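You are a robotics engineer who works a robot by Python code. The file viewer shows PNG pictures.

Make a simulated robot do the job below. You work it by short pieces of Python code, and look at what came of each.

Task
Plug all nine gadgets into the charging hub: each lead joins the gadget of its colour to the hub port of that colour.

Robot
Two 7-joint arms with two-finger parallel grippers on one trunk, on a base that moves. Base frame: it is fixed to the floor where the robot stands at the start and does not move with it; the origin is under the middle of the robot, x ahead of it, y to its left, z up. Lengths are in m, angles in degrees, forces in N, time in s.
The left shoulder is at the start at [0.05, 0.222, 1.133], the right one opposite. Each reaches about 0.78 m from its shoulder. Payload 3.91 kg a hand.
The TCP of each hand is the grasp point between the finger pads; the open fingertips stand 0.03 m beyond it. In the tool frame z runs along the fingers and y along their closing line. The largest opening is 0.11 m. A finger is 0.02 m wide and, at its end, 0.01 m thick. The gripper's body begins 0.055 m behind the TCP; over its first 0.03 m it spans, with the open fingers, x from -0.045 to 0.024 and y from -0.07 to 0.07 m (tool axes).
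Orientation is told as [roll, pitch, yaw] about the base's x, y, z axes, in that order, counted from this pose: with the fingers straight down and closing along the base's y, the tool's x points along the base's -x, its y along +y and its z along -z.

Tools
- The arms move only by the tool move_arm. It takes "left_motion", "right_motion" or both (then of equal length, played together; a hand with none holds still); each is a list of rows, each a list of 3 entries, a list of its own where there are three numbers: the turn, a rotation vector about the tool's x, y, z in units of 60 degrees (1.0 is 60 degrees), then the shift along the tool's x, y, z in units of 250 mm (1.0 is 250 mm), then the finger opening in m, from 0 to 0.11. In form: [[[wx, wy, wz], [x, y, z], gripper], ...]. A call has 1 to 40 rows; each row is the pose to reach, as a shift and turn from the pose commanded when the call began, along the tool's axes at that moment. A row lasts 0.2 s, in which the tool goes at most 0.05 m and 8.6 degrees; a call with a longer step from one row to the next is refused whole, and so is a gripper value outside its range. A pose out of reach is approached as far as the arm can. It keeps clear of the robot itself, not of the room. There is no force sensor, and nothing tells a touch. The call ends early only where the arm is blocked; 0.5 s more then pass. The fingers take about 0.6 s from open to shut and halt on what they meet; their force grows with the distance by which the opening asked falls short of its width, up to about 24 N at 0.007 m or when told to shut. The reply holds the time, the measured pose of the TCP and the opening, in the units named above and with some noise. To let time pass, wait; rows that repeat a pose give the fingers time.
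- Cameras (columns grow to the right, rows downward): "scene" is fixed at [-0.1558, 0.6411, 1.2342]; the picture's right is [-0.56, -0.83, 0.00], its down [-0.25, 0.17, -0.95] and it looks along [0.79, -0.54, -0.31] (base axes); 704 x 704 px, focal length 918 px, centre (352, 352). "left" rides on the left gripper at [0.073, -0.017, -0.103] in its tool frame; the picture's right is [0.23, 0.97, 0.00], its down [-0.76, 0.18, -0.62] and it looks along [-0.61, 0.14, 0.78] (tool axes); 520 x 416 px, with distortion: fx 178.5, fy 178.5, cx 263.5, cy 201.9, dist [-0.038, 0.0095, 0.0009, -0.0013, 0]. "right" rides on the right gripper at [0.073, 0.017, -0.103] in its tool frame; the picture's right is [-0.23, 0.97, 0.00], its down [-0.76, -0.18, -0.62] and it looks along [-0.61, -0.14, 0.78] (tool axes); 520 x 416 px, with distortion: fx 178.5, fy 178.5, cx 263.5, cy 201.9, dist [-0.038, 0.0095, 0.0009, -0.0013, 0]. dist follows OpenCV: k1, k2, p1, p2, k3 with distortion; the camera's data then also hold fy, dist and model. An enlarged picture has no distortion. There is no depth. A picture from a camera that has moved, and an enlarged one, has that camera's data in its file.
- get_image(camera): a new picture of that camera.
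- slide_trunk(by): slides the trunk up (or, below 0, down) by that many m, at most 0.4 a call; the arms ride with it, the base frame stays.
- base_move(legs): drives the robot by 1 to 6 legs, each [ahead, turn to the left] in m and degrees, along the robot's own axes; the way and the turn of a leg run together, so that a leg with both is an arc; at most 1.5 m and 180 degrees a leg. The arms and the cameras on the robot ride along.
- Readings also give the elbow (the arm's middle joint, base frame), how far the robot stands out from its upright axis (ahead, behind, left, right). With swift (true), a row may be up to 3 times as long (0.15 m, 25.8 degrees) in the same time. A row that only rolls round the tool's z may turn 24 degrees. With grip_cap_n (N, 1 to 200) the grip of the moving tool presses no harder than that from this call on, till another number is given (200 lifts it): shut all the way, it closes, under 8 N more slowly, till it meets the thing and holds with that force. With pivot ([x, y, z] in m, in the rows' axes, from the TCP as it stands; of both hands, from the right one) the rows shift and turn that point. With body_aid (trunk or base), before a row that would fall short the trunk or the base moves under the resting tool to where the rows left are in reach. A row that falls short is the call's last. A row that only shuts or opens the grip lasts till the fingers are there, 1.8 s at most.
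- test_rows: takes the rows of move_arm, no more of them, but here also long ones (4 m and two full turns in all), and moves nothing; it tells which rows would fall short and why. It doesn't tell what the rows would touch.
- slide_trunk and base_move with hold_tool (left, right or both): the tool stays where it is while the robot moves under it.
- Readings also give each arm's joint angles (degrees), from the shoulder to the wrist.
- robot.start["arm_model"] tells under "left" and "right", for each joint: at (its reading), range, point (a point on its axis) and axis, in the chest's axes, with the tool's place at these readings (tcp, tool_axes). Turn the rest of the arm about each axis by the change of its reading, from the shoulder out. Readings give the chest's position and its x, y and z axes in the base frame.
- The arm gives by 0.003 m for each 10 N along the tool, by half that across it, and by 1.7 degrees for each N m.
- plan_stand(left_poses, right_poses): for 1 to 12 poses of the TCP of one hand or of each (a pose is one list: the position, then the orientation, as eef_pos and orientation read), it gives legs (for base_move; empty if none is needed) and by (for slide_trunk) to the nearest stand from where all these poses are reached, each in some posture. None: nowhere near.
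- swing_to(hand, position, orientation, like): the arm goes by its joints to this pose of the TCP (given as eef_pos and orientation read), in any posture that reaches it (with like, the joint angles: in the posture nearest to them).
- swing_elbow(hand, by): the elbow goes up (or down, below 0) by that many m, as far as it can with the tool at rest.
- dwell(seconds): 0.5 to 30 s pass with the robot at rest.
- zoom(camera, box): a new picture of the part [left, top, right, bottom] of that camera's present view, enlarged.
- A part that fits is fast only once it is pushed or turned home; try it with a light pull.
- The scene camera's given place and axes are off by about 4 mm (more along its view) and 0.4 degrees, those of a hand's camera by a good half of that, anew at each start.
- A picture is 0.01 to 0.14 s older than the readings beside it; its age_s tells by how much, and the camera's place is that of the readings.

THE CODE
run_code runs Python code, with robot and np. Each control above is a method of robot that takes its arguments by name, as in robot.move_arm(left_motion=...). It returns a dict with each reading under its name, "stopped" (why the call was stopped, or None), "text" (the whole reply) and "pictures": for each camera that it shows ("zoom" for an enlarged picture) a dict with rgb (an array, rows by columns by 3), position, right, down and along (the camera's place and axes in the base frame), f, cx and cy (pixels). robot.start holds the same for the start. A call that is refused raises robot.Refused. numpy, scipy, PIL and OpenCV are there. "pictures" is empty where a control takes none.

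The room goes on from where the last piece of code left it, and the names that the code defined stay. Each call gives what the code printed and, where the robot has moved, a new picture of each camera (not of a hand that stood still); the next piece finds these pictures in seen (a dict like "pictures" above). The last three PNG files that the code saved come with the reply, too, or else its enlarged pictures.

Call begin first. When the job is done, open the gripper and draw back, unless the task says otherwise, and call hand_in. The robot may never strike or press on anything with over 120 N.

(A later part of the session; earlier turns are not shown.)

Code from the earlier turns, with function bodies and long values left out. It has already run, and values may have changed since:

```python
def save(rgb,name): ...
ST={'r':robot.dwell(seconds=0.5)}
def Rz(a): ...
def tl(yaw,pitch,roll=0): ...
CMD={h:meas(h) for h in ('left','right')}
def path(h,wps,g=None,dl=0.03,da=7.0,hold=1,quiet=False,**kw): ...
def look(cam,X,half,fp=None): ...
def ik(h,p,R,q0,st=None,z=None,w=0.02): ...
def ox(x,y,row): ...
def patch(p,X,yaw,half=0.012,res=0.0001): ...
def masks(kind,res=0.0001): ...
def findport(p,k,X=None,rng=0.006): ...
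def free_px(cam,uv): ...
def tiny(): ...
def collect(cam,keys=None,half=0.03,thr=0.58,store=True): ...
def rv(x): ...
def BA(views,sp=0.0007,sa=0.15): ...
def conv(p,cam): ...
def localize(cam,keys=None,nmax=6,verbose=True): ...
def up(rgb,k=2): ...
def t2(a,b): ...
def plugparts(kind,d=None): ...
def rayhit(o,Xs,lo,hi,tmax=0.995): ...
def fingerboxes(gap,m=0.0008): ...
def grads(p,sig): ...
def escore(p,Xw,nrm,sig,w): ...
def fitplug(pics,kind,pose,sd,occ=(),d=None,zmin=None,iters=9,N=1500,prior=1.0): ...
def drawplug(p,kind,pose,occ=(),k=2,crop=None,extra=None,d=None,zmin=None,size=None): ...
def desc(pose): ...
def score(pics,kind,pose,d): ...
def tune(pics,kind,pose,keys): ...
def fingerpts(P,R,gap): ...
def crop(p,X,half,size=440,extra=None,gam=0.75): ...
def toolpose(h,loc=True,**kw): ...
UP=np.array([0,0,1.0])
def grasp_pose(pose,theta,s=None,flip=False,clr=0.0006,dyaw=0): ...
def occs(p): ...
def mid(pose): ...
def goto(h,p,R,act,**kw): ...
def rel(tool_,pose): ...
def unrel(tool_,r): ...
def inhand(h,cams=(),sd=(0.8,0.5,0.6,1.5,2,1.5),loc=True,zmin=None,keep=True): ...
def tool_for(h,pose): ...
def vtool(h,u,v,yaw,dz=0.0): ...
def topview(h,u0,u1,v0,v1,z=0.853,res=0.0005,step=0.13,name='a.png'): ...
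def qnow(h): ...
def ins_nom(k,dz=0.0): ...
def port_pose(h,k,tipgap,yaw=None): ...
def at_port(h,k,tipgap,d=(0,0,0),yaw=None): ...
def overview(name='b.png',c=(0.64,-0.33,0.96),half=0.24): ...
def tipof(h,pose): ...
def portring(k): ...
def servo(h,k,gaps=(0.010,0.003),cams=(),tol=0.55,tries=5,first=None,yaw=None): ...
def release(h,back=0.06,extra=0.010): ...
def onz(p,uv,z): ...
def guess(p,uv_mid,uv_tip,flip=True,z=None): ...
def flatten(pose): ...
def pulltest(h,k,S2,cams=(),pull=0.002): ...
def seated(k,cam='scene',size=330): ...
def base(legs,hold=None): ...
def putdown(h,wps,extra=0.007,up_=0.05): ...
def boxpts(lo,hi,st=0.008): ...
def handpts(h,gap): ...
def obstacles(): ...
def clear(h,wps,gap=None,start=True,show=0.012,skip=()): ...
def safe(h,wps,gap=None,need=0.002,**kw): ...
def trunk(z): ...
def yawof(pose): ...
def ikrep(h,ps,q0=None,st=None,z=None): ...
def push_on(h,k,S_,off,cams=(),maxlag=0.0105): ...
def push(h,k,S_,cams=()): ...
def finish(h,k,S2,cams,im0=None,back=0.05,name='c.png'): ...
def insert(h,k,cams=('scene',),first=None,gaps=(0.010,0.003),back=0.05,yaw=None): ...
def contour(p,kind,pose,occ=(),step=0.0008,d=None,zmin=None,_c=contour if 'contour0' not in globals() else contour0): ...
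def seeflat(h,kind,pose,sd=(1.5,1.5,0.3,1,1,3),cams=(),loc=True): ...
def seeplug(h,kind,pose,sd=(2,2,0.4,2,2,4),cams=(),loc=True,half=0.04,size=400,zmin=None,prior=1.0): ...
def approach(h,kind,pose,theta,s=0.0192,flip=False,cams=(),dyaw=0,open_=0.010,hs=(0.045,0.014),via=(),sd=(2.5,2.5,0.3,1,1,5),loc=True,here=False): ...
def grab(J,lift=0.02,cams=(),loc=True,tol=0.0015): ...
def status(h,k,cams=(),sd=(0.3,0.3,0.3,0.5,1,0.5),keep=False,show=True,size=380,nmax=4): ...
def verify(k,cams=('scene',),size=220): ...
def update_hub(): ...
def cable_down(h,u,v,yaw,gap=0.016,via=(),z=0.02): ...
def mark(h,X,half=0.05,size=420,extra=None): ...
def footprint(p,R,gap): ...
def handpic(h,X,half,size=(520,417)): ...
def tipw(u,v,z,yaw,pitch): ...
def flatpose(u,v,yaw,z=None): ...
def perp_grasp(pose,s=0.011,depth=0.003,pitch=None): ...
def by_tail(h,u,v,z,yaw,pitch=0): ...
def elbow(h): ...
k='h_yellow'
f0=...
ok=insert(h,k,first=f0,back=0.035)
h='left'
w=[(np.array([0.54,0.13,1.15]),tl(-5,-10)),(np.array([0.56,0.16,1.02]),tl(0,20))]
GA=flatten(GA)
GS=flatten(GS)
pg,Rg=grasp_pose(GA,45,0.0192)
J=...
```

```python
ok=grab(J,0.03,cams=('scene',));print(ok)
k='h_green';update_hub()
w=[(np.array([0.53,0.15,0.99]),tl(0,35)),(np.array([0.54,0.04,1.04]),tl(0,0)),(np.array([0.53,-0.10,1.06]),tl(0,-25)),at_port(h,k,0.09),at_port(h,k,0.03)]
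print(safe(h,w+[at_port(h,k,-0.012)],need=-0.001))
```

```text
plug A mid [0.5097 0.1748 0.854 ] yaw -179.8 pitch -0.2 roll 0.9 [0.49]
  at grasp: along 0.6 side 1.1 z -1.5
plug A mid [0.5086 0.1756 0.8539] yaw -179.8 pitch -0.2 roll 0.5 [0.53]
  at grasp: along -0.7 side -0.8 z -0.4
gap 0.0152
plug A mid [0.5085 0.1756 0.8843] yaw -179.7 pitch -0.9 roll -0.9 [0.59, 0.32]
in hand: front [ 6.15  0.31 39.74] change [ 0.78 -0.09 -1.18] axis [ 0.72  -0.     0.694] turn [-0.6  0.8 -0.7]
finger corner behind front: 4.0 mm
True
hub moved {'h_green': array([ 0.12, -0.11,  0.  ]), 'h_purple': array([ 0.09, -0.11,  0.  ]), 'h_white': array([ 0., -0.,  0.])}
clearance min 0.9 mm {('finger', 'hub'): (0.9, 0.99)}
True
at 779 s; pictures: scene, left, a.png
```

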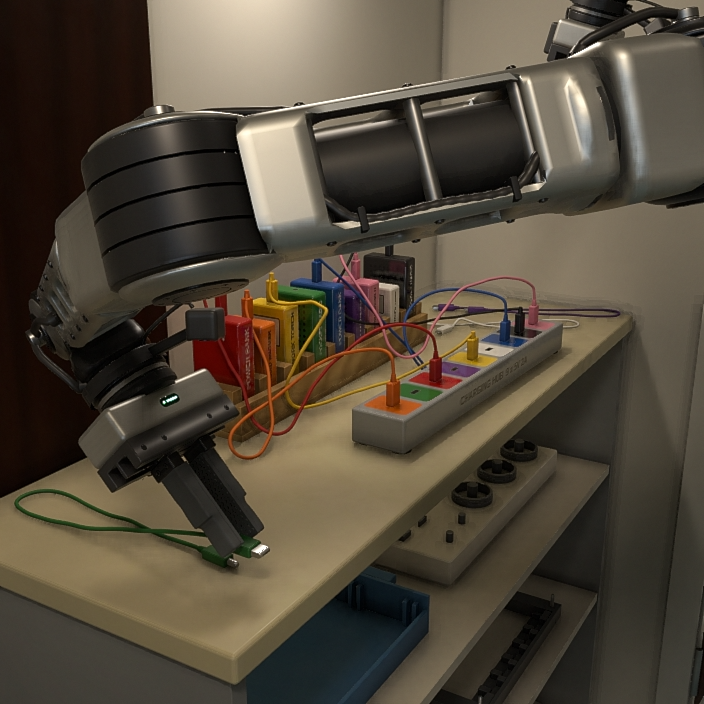

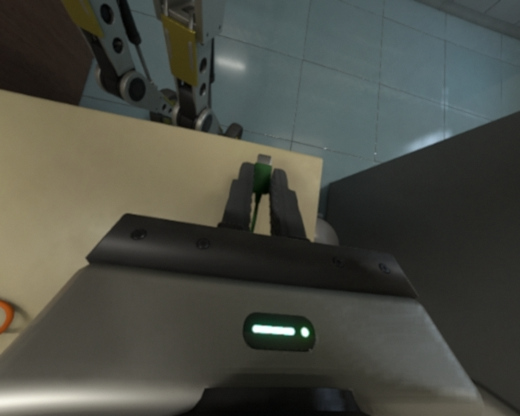

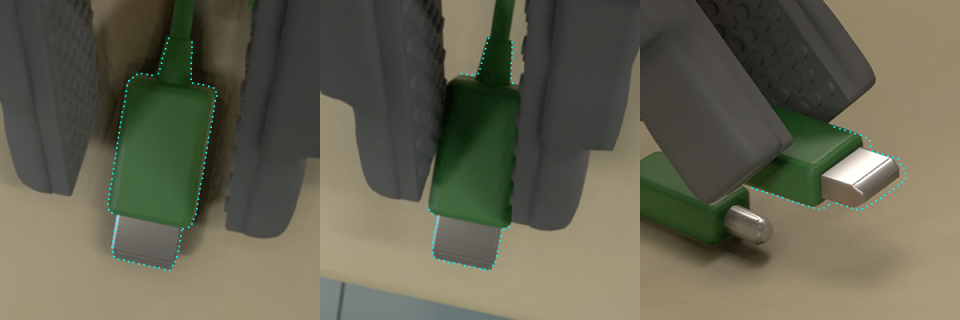

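```python
path(h,w[:-1],dl=0.025,hold=1);print(elbow(h))
if ST['ok']:
    path(h,w[-1:],dl=0.015,hold=2)
    f0=inhand(h,('scene',),sd=(1.0,0.4,1.0,1.5,2.5,1.5));overview(c=(0.62,-0.08,0.92),half=0.24)
```

```text
left at [ 0.5261 -0.1704  1.0218] err mm [-0.5  3.   1.1] deg [-0.23  0.07 -0.19] gap 0.0152 q [91.0, 18.1, -102.2, 126.7, 44.3, -104.3, 120.1]
[0.5339 0.0785 1.2064]
left at [ 0.5264 -0.1731  0.9599] err mm [-0.2  0.3 -0.8] deg [-0.16  0.07 -0.11] gap 0.0152 q [84.3, 16.2, -109.9, 122.2, 34.9, -100.6, 123.3]
plug A mid [ 0.5498 -0.174   0.9418] yaw 6.1 pitch 89.8 roll -171.9 [0.43, 0.59]
in hand: front [ 6.35  0.38 39.25] change [ 0.21  0.06 -0.49] axis [0.716 0.004 0.698] turn [-0.2 -0.3  0.2]
at 786 s; pictures: scene, left, a.png, b.png
```

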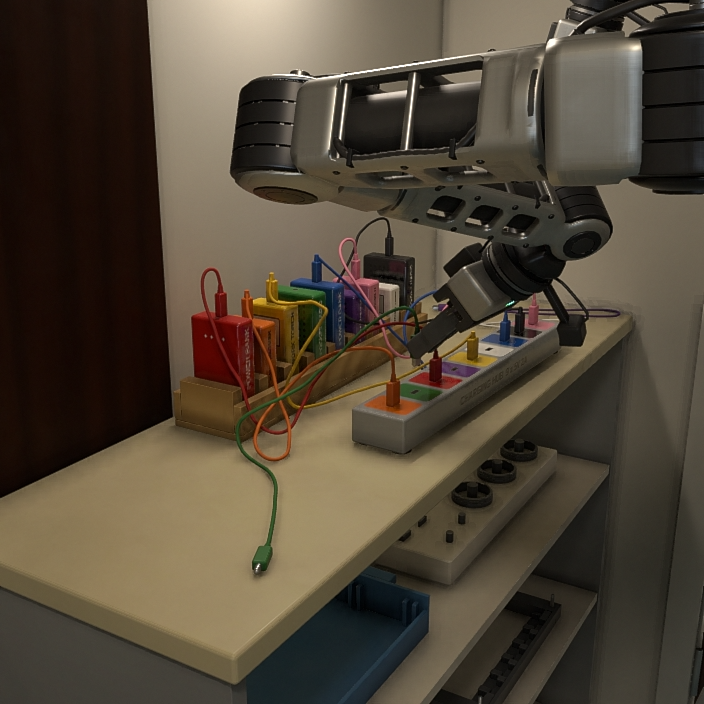

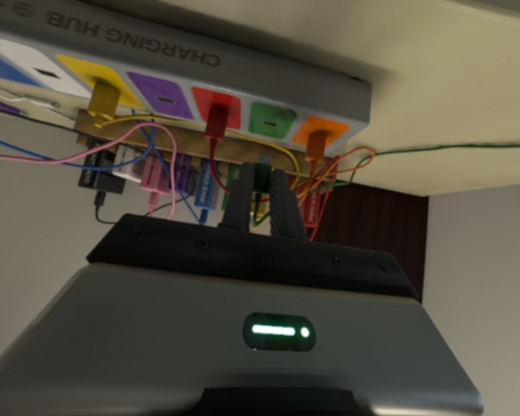

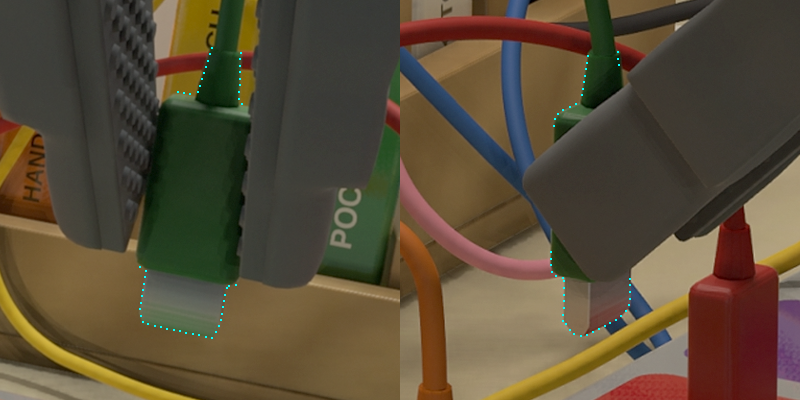

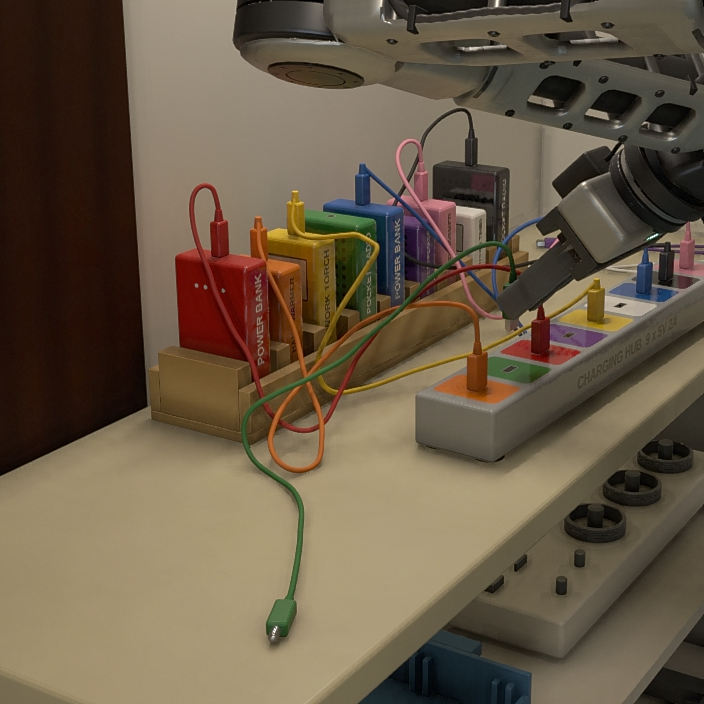

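```python
ok=insert(h,k,first=f0,back=0.035);print(ok)
```

```text
tip-port [0.46 1.23 9.15] front z 18.15 rot [ 0.1 -0.4 -0.1] fit moved [ 0.2  0.  -0.1] [0.52, 0.59] 2
tip-port [ 0.17 -0.67  3.66] front z 12.66 rot [ 0.  -0.4 -0.1] fit moved [ 0.  -0.  -0.1] [0.52, 0.57] 2
tip-port [-0.08 -0.79  3.69] front z 12.69 rot [ 0.1 -0.4 -0.1] fit moved [ 0.  -0.  -0.1] [0.52, 0.57] 2
tip-port [-0.73  0.2   2.72] front z 11.71 rot [ 0.1 -0.5 -0.2] fit moved [ 0.3 -0.  -0.2] [0.61, 0.57] 2
tip-port [0.26 0.66 2.57] front z 11.57 rot [ 0.  -0.4 -0.2] fit moved [ 0.1 -0.  -0.1] [0.53, 0.56] 2
tip-port [-0.48  0.05  2.65] front z 11.65 rot [ 0.  -0.3 -0.2] fit moved [-0.1 -0.  -0.1] [0.55, 0.56] 2
tip-port [-0.18  0.65 -2.52] front z 6.47 rot [-0.3 -0.7  0.1] fit moved [ 0.5 -0.  -0.2] [0.58, 0.63] 2
  lag 2.1 front 6.47
tip-port [-0.06  0.2  -4.19] front z 4.81 rot [-0.2 -0.6  0.3] fit moved [ 0.3 -0.1 -0.2] [0.58, 0.65] 2
  lag 4.9 front 4.81
tip-port [-0.14 -0.1  -8.37] front z 0.63 rot [-0.  -0.7  0.4] fit moved [ 0.2  0.  -0.1] [0.62, 0.7] 2
  lag 5.0 front 0.63
tip-port [ 0.03 -0.24 -9.47] front z -0.47 rot [-0.1 -0.9  0.4] fit moved [ 0.1  0.  -0.2] [0.63, 0.71] 2
  lag 6.9 front -0.47
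tip-port [ 0.05 -0.3  -9.37] front z -0.37 rot [0.  0.5 0.1] fit moved [-0.1 -0.  -0.2] [0.58, 0.72] 2
pull: plug rose 0.10, lag -1.8
True
at 802 s; pictures: scene, left, c.png
```

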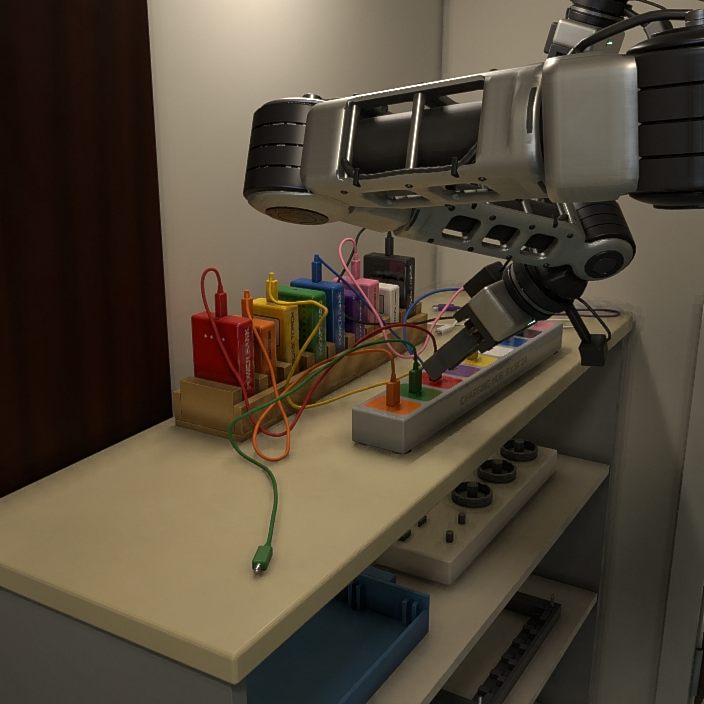

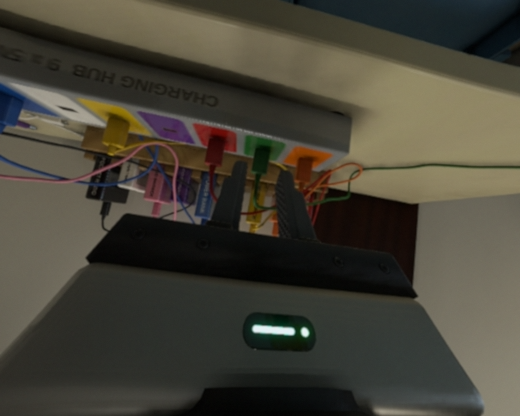

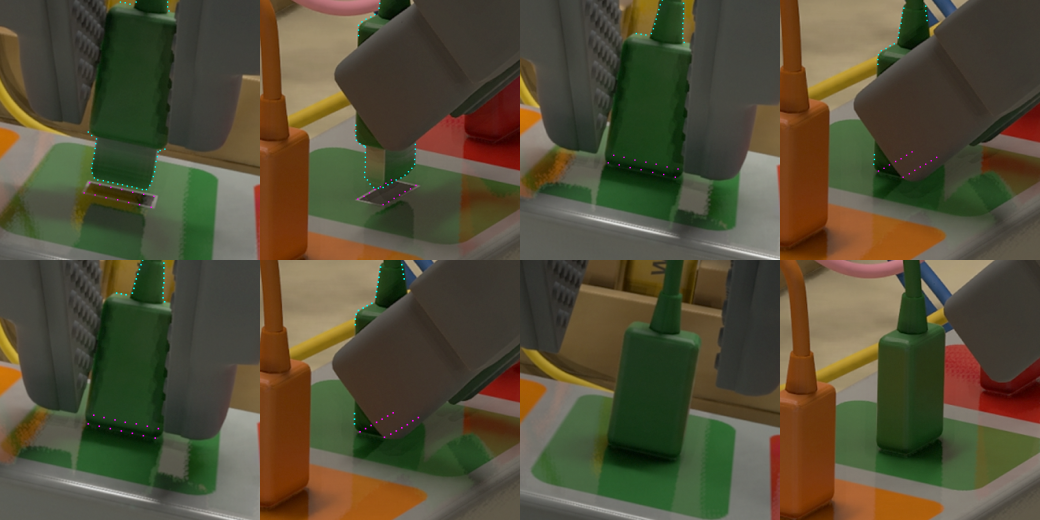

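```python
w=[(CMD[h][0]+np.array([0,0,0.06]),tl(0,-38)),(np.array([0.51,-0.08,1.08]),tl(0,-20)),(np.array([0.53,0.08,1.05]),tl(-15,0))]
if safe(h,w): path(h,w,g=0.022,dl=0.03,hold=2);print(elbow(h))
p0=seen['scene'] if False else None
ps=look('scene',[0.52,0.14,0.855],0.06)
cam=robot.get_image(camera='scene')
save(ps['rgb'],'a.png')
```

```text
clearance min 21.8 mm {}
left at [0.529  0.0802 1.0482] err mm [-1.   0.2 -1.8] deg [-0.32 -0.02 -0.  ] gap 0.0219 q [94.5, 76.4, -86.8, 127.3, 95.6, -95.1, 51.6]
[0.3968 0.3357 1.2078]
at 805 s; pictures: scene, left, a.png
```

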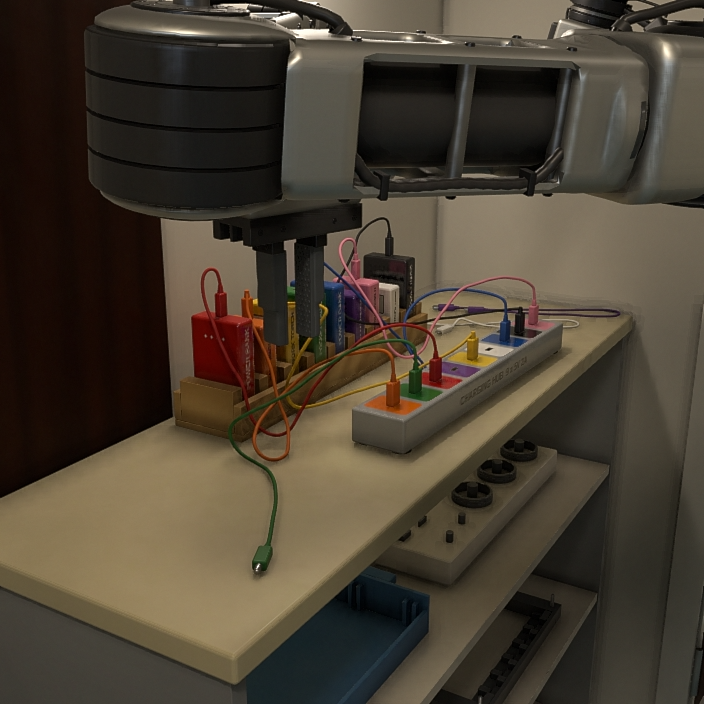

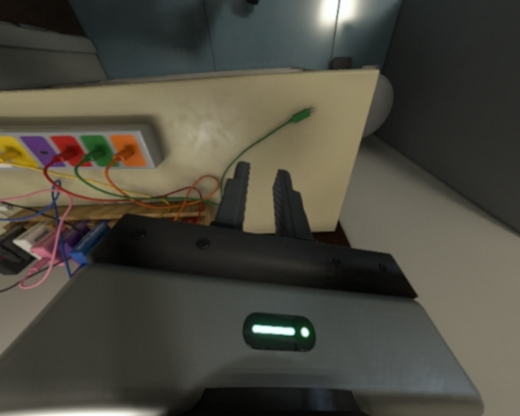

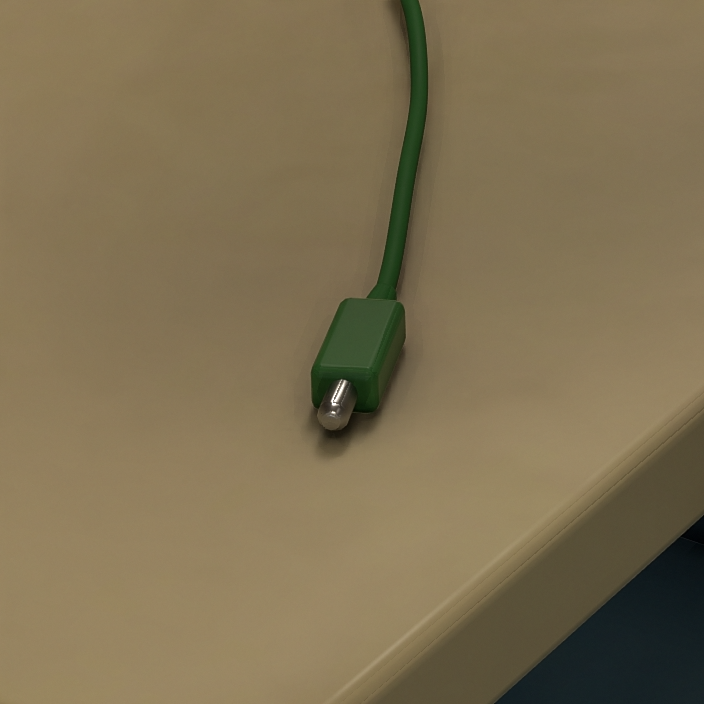

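```python
g=guess(ps,(362,330),(335,410),flip=False);print(desc(g))
GS,act=seeplug(h,'B',g,(4,4,0.3,1,1,8),('scene',));save(ST['im'],'a.png');GS=flatten(GS)
for dy in (0,12):
    pg,Rg=grasp_pose(GS,45,0.0192,dyaw=dy)
    via=[(np.array([0.53,0.11,1.0]),tl(-40,25))]
    print(dy,safe(h,via+[(pg+UP*0.045,Rg),(pg,Rg)],0.022))
```

```text
mid [0.5202 0.1375 0.8538] yaw 115.6 pitch 0.0 roll 0.0
plug B mid [0.5184 0.1407 0.854 ] yaw 114.6 pitch 0.3 roll 0.6 [0.39, 0.55]
clearance min 36.7 mm {}
0 True
clearance min 36.7 mm {}
12 True
at 805 s; pictures: scene, a.png
```

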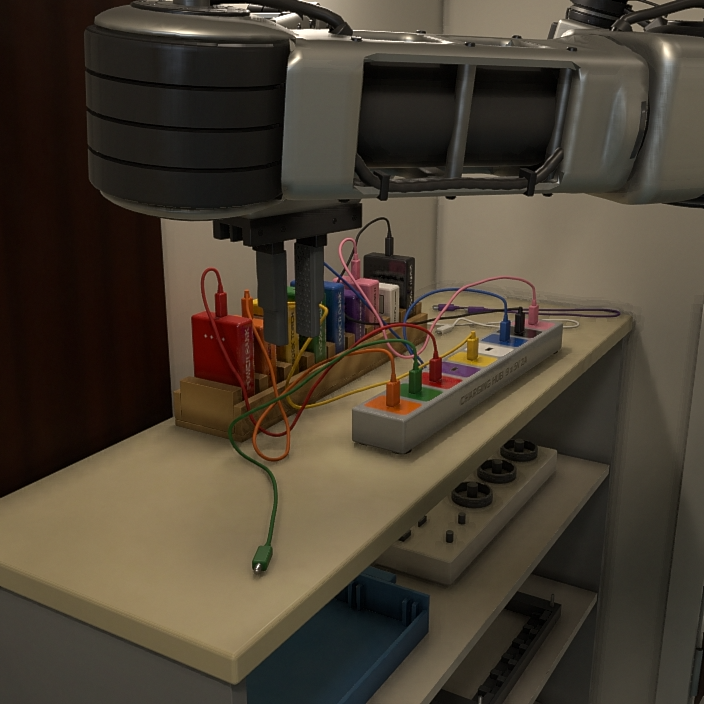

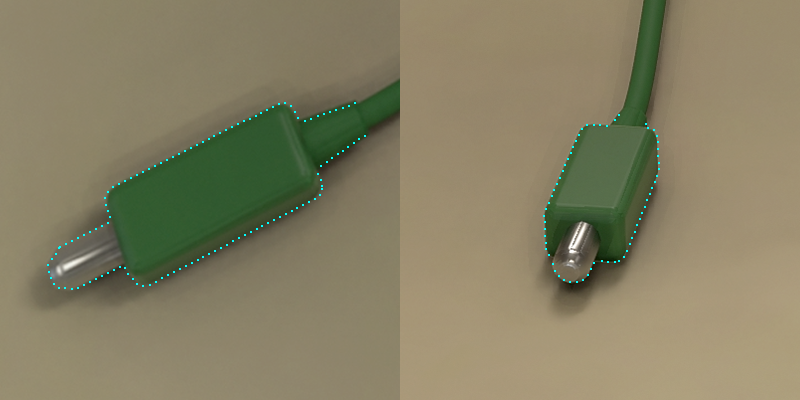

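```python
pg,Rg=grasp_pose(GS,45,0.0192,dyaw=8)
print(ik(h,pg,Rg,qnow(h)))
path(h,via,dl=0.025);print(elbow(h))
if ST['ok'] and elbow(h)[2]>1.1:
    J=approach(h,'B',GS,45,dyaw=8);print(ST['sc'],elbow(h))
```

```text
(array([  77.,   49., -109.,   97.,   84., -107.,    9.]), 0.0, array([0.485, 0.237, 1.149]))
left at [0.5281 0.112  1.    ] err mm [-1.9  2.   0. ] deg [-0.  -0.  -0.2] gap 0.0219 q [88.4, 66.2, -94.5, 112.8, 96.7, -107.7, 23.0]
[0.4378 0.3069 1.2011]
left at [0.5282 0.1255 0.9233] err mm [-0.4  2.3 -0.4] deg [0.14 0.34 0.17] gap 0.0219 q [87.3, 50.8, -114.6, 101.6, 90.8, -108.8, 10.4]
plug B mid [0.5189 0.1423 0.8538] yaw 114.7 pitch -0.2 roll -0.3 [0.41]
  retry mid [0.5189 0.1423 0.8538] yaw 114.7 pitch -0.2 roll -0.3 0.41
plug B mid [0.5178 0.1406 0.8537] yaw 114.9 pitch -0.4 roll -0.5 [0.42]
  retry mid [0.5178 0.1406 0.8537] yaw 114.9 pitch -0.4 roll -0.5 0.42
to go mm [  0.5   1.4 -15.3]
0.42 [0.4897 0.2368 1.1714]
at 809 s; pictures: scene, left, a.png
```

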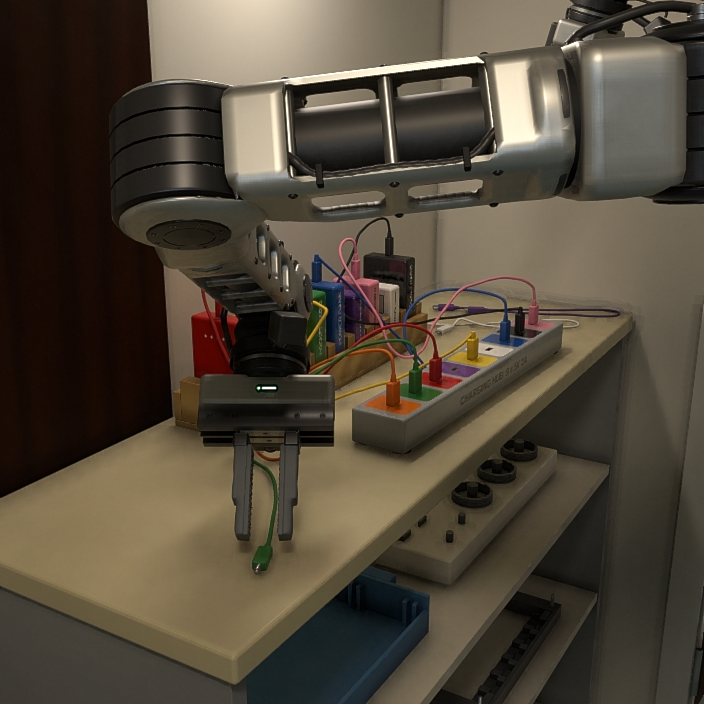

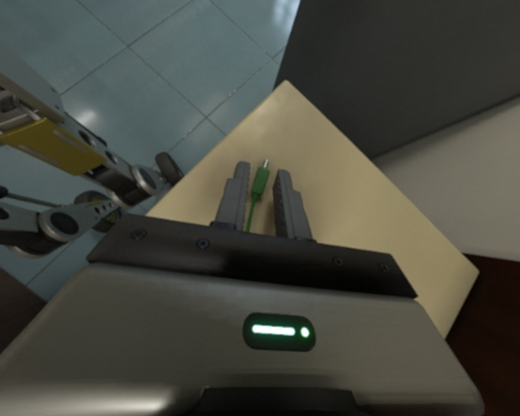

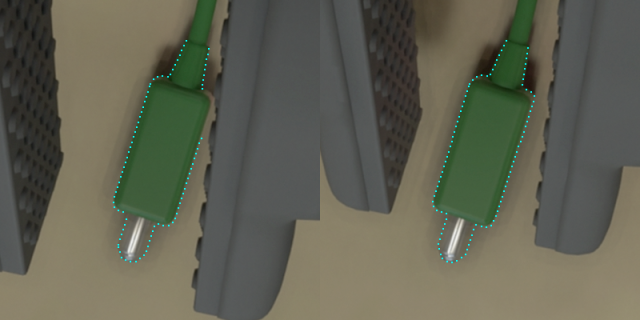

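```python
ok=grab(J,0.03);print(ok)
k='g_green'
w=[(np.array([0.53,0.10,1.02]),tl(-45,30)),(np.array([0.55,0.0,1.13]),tl(-20,0)),(np.array([0.60,-0.15,1.17]),tl(0,-25)),at_port(h,k,0.09,(-0.03,0,0)),at_port(h,k,0.03)]
print(safe(h,w+[at_port(h,k,-0.012)],need=-0.001))
```

```text
plug B mid [0.5175 0.1409 0.8536] yaw 115.0 pitch -0.1 roll -1.1 [0.38]
  retry mid [0.5175 0.1409 0.8537] yaw 115.0 pitch -0.1 roll -0.8 0.43
  at grasp: along -0.0 side 0.5 z 1.2
gap 0.0111
plug B mid [0.5188 0.1408 0.883 ] yaw 123.0 pitch -0.7 roll 0.3 [0.51]
in hand: front [ 7.11  0.14 40.37] change [ 0.2  -0.26  0.17] axis [ 0.714 -0.011  0.7  ] turn [ 0.5  0.3 -0.4]
finger corner behind front: 5.2 mm
True
clearance min 2.1 mm {('finger', 'green'): (2.1, 0.99)}
True
at 813 s; pictures: scene, left, a.png
```

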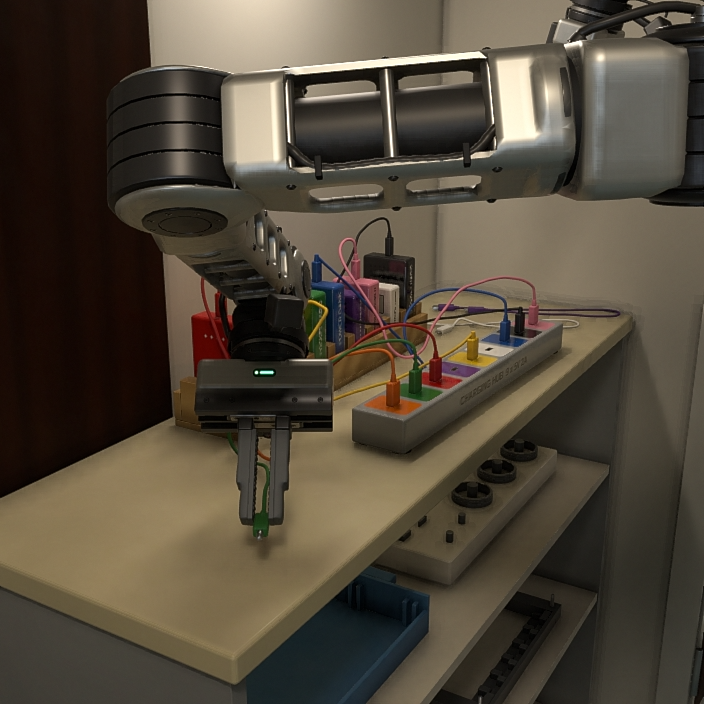

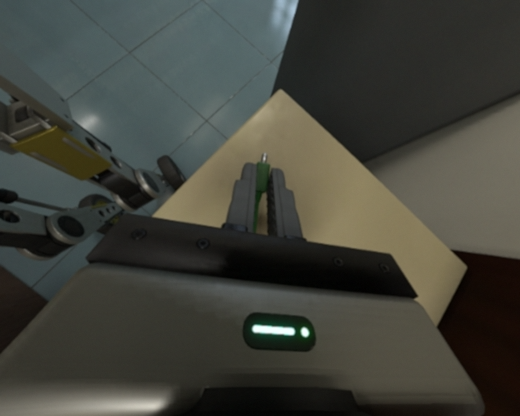

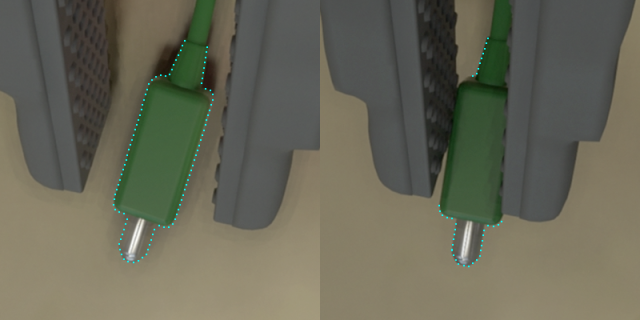

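```python
path(h,w[:3],dl=0.025,hold=2);print(elbow(h));overview(c=(0.64,-0.15,1.0),half=0.22)
```

```text
left at [ 0.6002 -0.1507  1.1693] err mm [ 0.2 -0.7 -0.7] deg [-0.18 -0.1   0.02] gap 0.0111 q [118.4, 27.6, -97.0, 103.4, 90.8, -90.3, 89.7]
[0.501  0.1387 1.33  ]
at 817 s; pictures: scene, left, b.png
```

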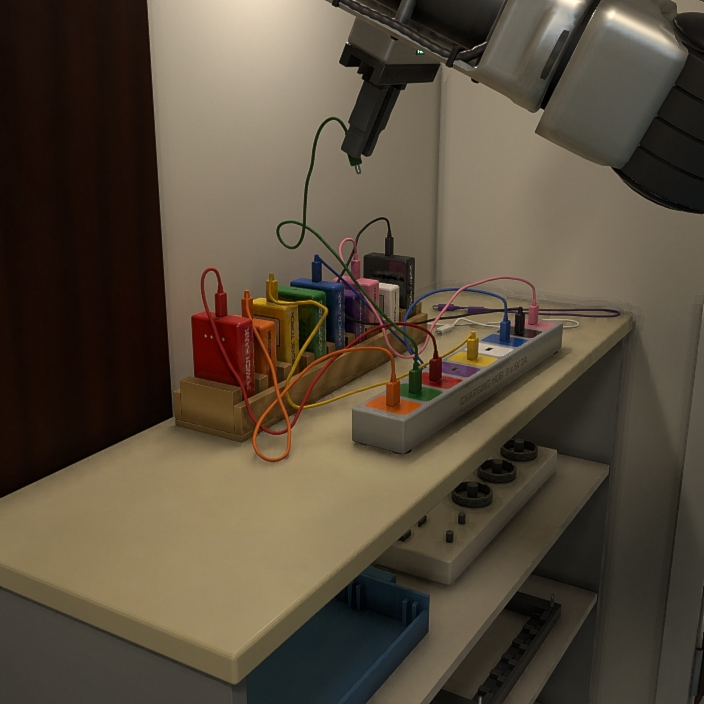

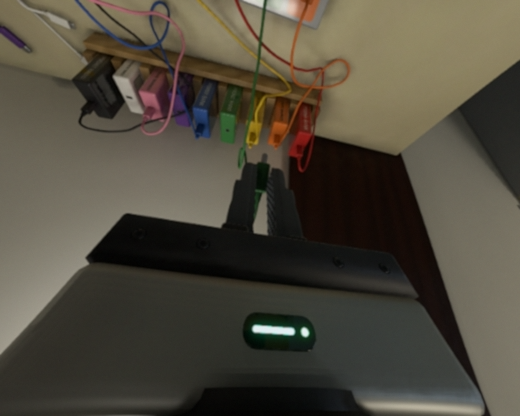

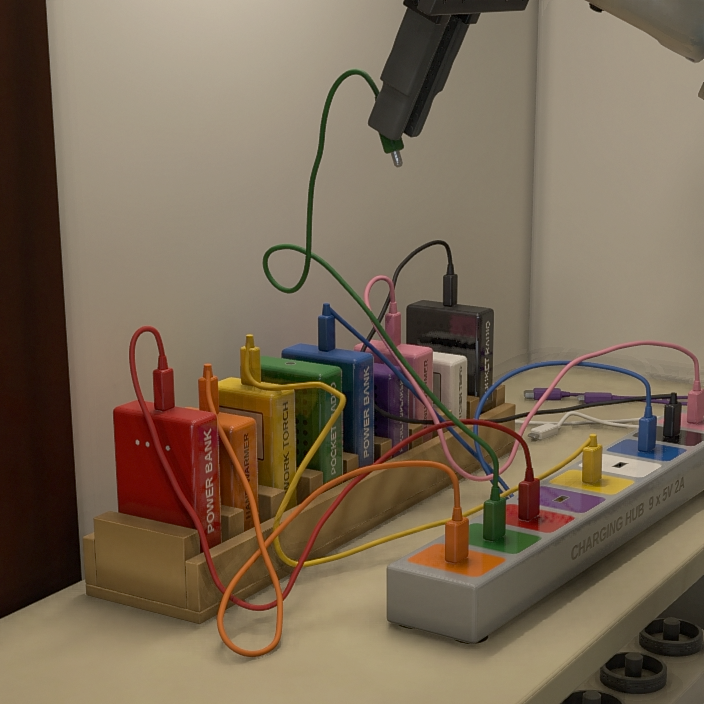

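```python
w=[at_port(h,k,0.11,(-0.12,0.0,0)),at_port(h,k,0.04,(-0.12,-0.01,0))]
if safe(h,w): path(h,w,dl=0.02,hold=2);print(elbow(h));overview(c=(0.66,-0.18,0.97),half=0.18)
```

```text
clearance min 104.2 mm {}
left at [ 0.5869 -0.2167  1.0548] err mm [ 1.2  1.6 -0.3] deg [-0.09  0.27 -0.29] gap 0.0111 q [109.8, 9.3, -111.9, 108.2, 61.6, -86.6, 118.3]
[0.5138 0.0407 1.2962]
at 820 s; pictures: scene, left, b.png
```

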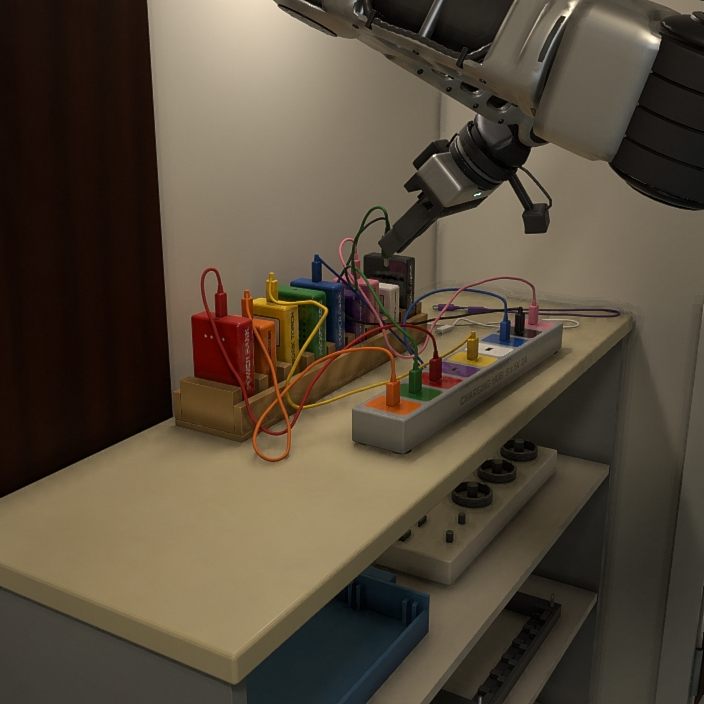

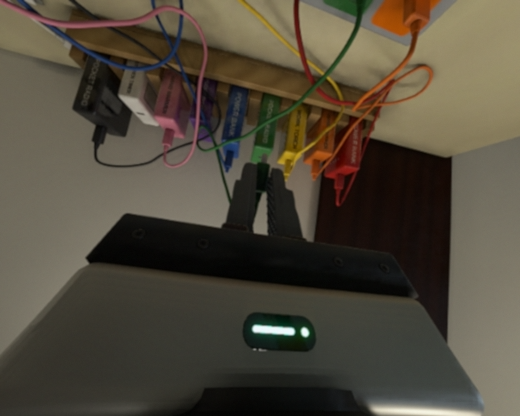

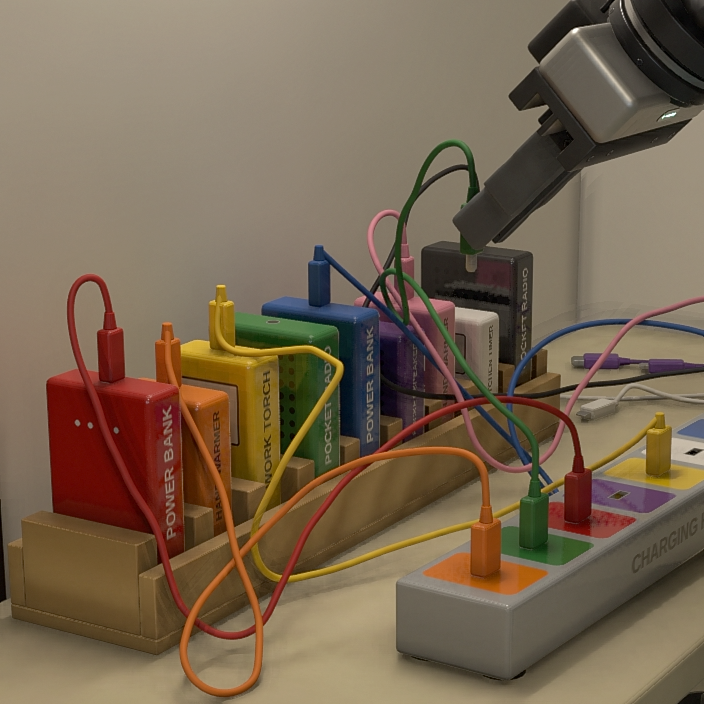

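```python
R0_=at_port(h,k,0.03)[1]
w=[(np.array([0.58,-0.20,1.17]),R0_),(np.array([0.58,-0.09,1.17]),Rz(15)@R0_),(np.array([0.58,-0.08,1.07]),Rz(15)@R0_)]
if safe(h,w): path(h,w,dl=0.02,hold=2);print(elbow(h));overview(c=(0.66,-0.15,0.97),half=0.18)
```

```text
clearance min 109.6 mm {}
left at [ 0.5788 -0.0784  1.0674] err mm [-1.2  1.6 -2.6] deg [ 0.01  0.18 -0.34] gap 0.0111 q [114.1, 29.4, -114.3, 127.4, 63.4, -96.0, 127.6]
[0.5102 0.1486 1.3031]
at 824 s; pictures: scene, left, b.png
```

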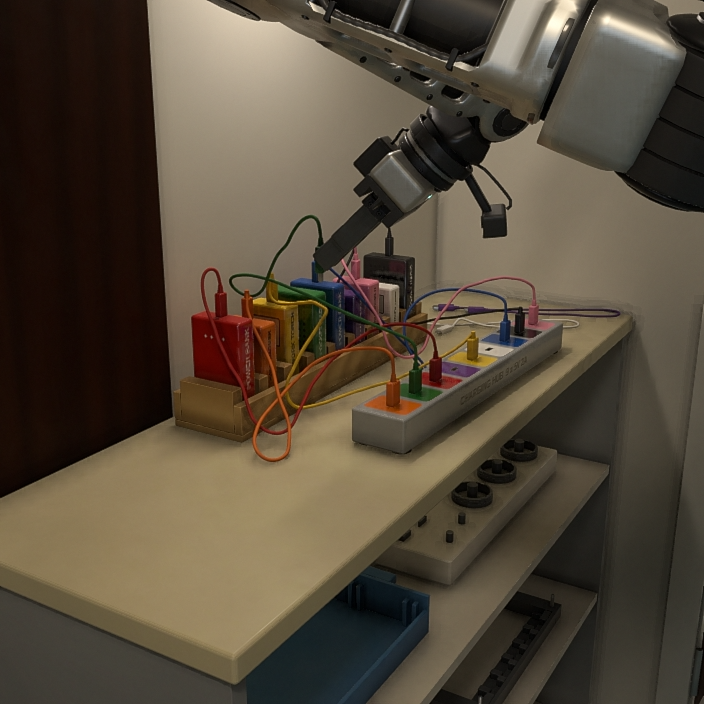

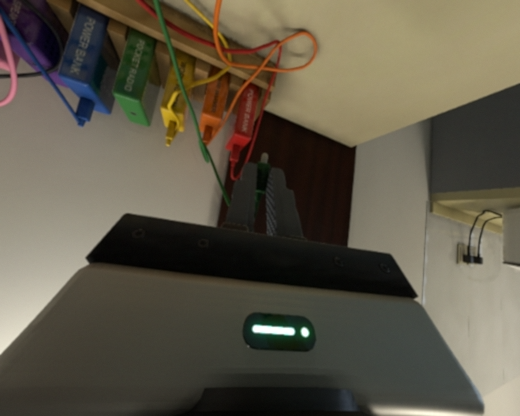

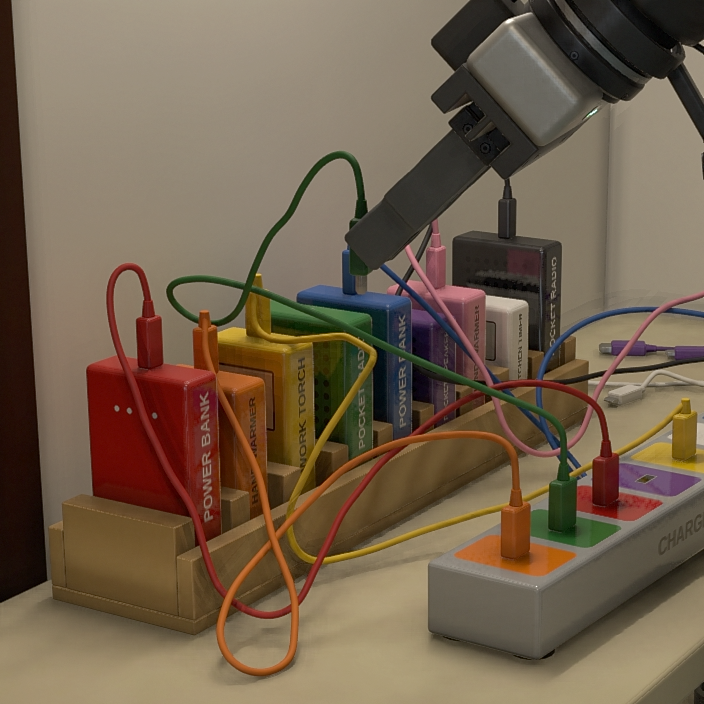

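```python
w=[(np.array([0.60,-0.09,1.045]),Rz(15)@R0_),(np.array([0.655,-0.16,1.05]),Rz(12)@R0_),at_port(h,k,0.035,(-0.012,0.003,0)),at_port(h,k,0.03)]
if safe(h,w):
    path(h,w,dl=0.015,hold=2);print(elbow(h))
    f0=inhand(h,('scene',),sd=(1.0,0.4,1.0,1.5,2.5,1.5));overview(c=(0.68,-0.17,0.97),half=0.16)
```

```text
clearance min 29.4 mm {}
left at [ 0.7055 -0.2067  1.047 ] err mm [-0.2  1.5  1.9] deg [-0.02  0.17  0.18] gap 0.0111 q [105.4, 13.2, -114.4, 88.1, 58.8, -73.5, 100.6]
[0.5229 0.061  1.2695]
plug B mid [ 0.7293 -0.2059  1.0258] yaw 96.6 pitch 89.6 roll -84.1 [0.56, 0.57]
in hand: front [ 6.97  0.29 40.64] change [-0.14  0.15  0.27] axis [ 0.714 -0.003  0.7  ] turn [-0.3  0.   0.4]
at 827 s; pictures: scene, left, a.png, b.png
```

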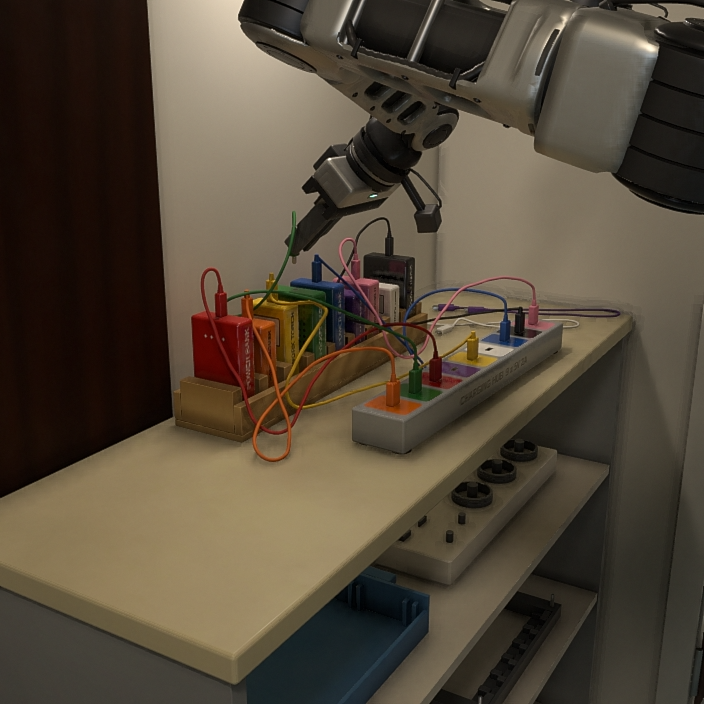

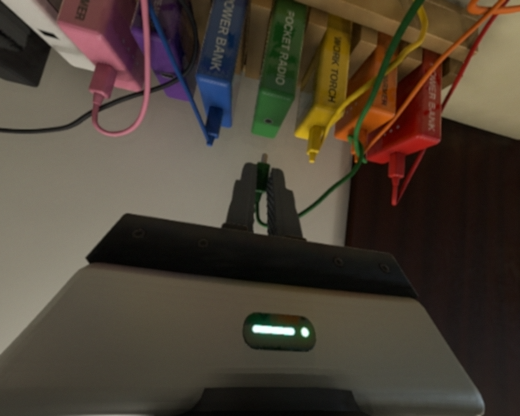

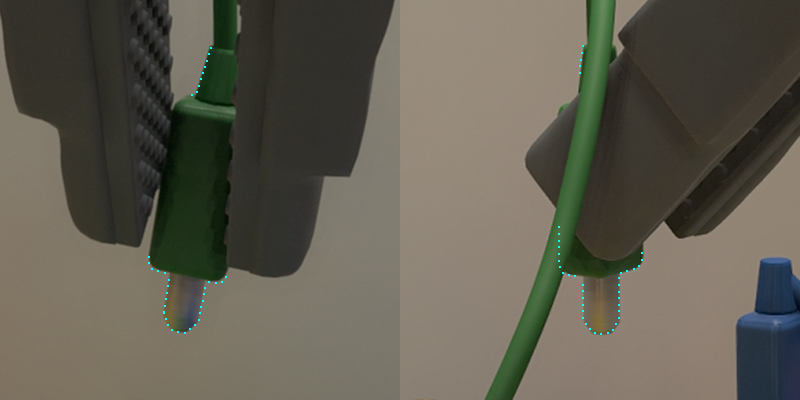

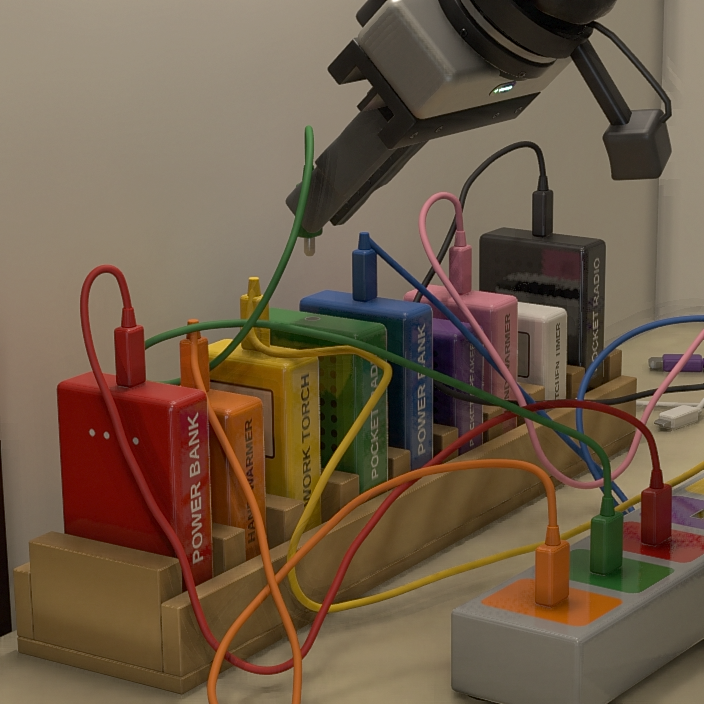

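```python
ok=insert(h,k,first=f0);print(ok)
if ok: save(verify(k,('scene','left'),size=330),'a.png')
```

```text
tip-port [0.83 0.74 9.58] front z 18.58 rot [-0.  -0.2 -0.1] fit moved [-0.1 -0.   0.1] [0.56, 0.62] 1
tip-port [ 0.16 -0.5   2.09] front z 11.09 rot [ 0.  -0.2 -0.1] fit moved [-0.1  0.   0. ] [0.55, 0.57] 1
tip-port [ 0.43 -1.76 -2.29] front z 6.71 rot [-0.  -0.4 -0. ] fit moved [-0.1 -0.   0.1] [0.59, 0.57] 1
NOT ENTERED
False
at 831 s; pictures: scene, left, a.png
```

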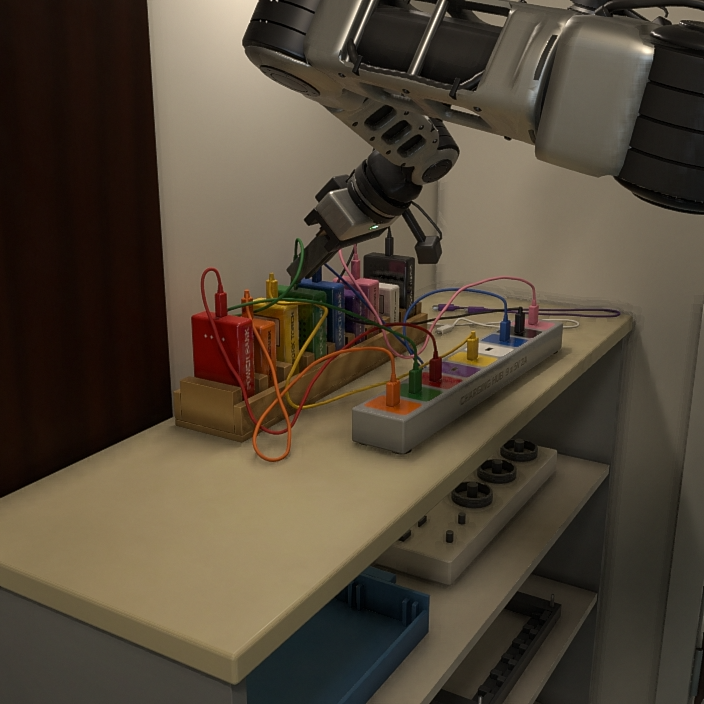

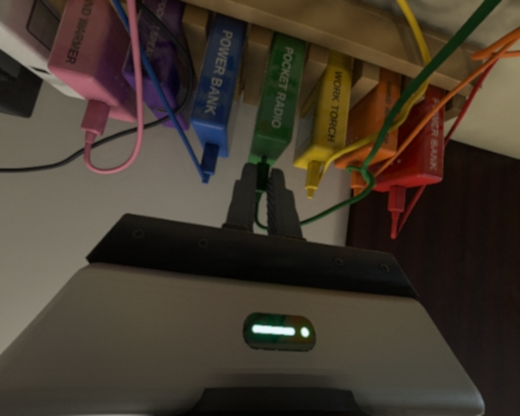

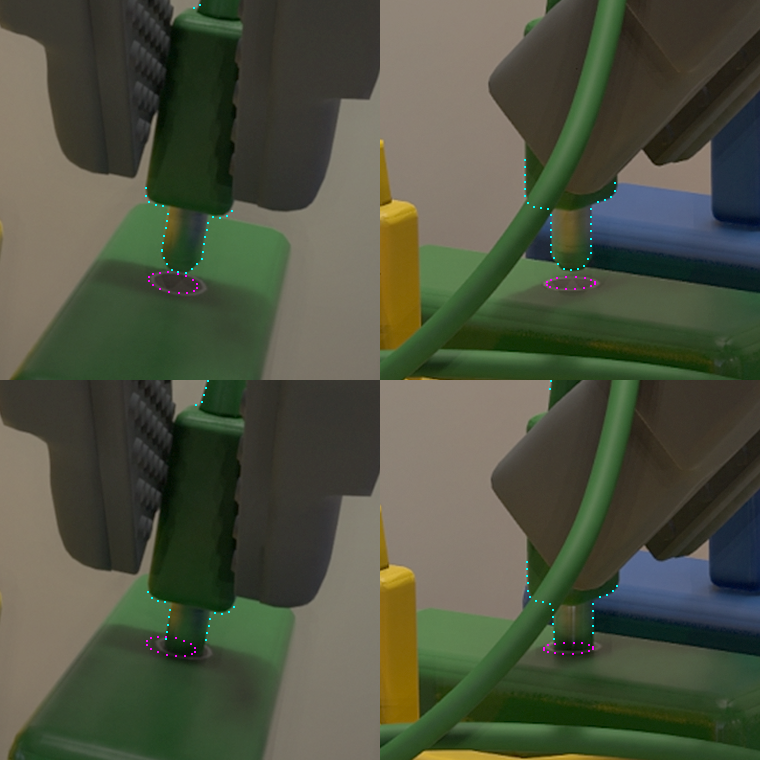

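```python
S_=status(h,k,('scene',),sd=(0.5,0.3,0.3,0.5,1.5,0.5));im0=ST['im']
S2=push_on(h,k,S_,ST['off'],('scene',))
ok=finish(h,k,S2,('scene',),im0);print(ok)
if ok: save(verify(k,('scene','left'),size=330),'a.png')
```

```text
tip-port [ 0.43 -1.76 -2.3 ] front z 6.70 rot [-0.  -0.4 -0. ] fit moved [-0.1 -0.   0. ] [0.59, 0.57] 1
  lag 2.1 front 6.70
tip-port [ 0.6  -1.36 -4.24] front z 4.76 rot [-0.1 -0.7  0.1] fit moved [-0.3 -0.   0.1] [0.62, 0.51] 1
  lag 4.4 front 4.76
tip-port [ 0.57 -0.72 -5.92] front z 3.07 rot [-0.3 -1.8 -0.1] fit moved [ 0.1 -0.   0.2] [0.65, 0.5] 1
  lag 7.0 front 3.07
tip-port [ 0.1   0.02 -9.61] front z -0.61 rot [-0.3 -1.3 -0.1] fit moved [-0.   0.  -0.1] [0.69, 0.74] 1
  lag 6.4 front -0.61
tip-port [-0.09  0.61 -9.42] front z -0.43 rot [-0.4 -1.6 -0.3] fit moved [-0.3  0.  -0.1] [0.69, 0.74] 1
  lag 8.0 front -0.43
tip-port [-1.51  0.85 -8.91] front z 0.09 rot [-0.1 -0.1  0. ] fit moved [ 0.1 -0.  -0. ] [0.62, 0.69] 1
pull: plug rose 0.52, lag -1.3
True
g_green front [-0.15 -0.09  0.59] [0.58, 0.59]
at 842 s; pictures: scene, left, c.png, a.png
```

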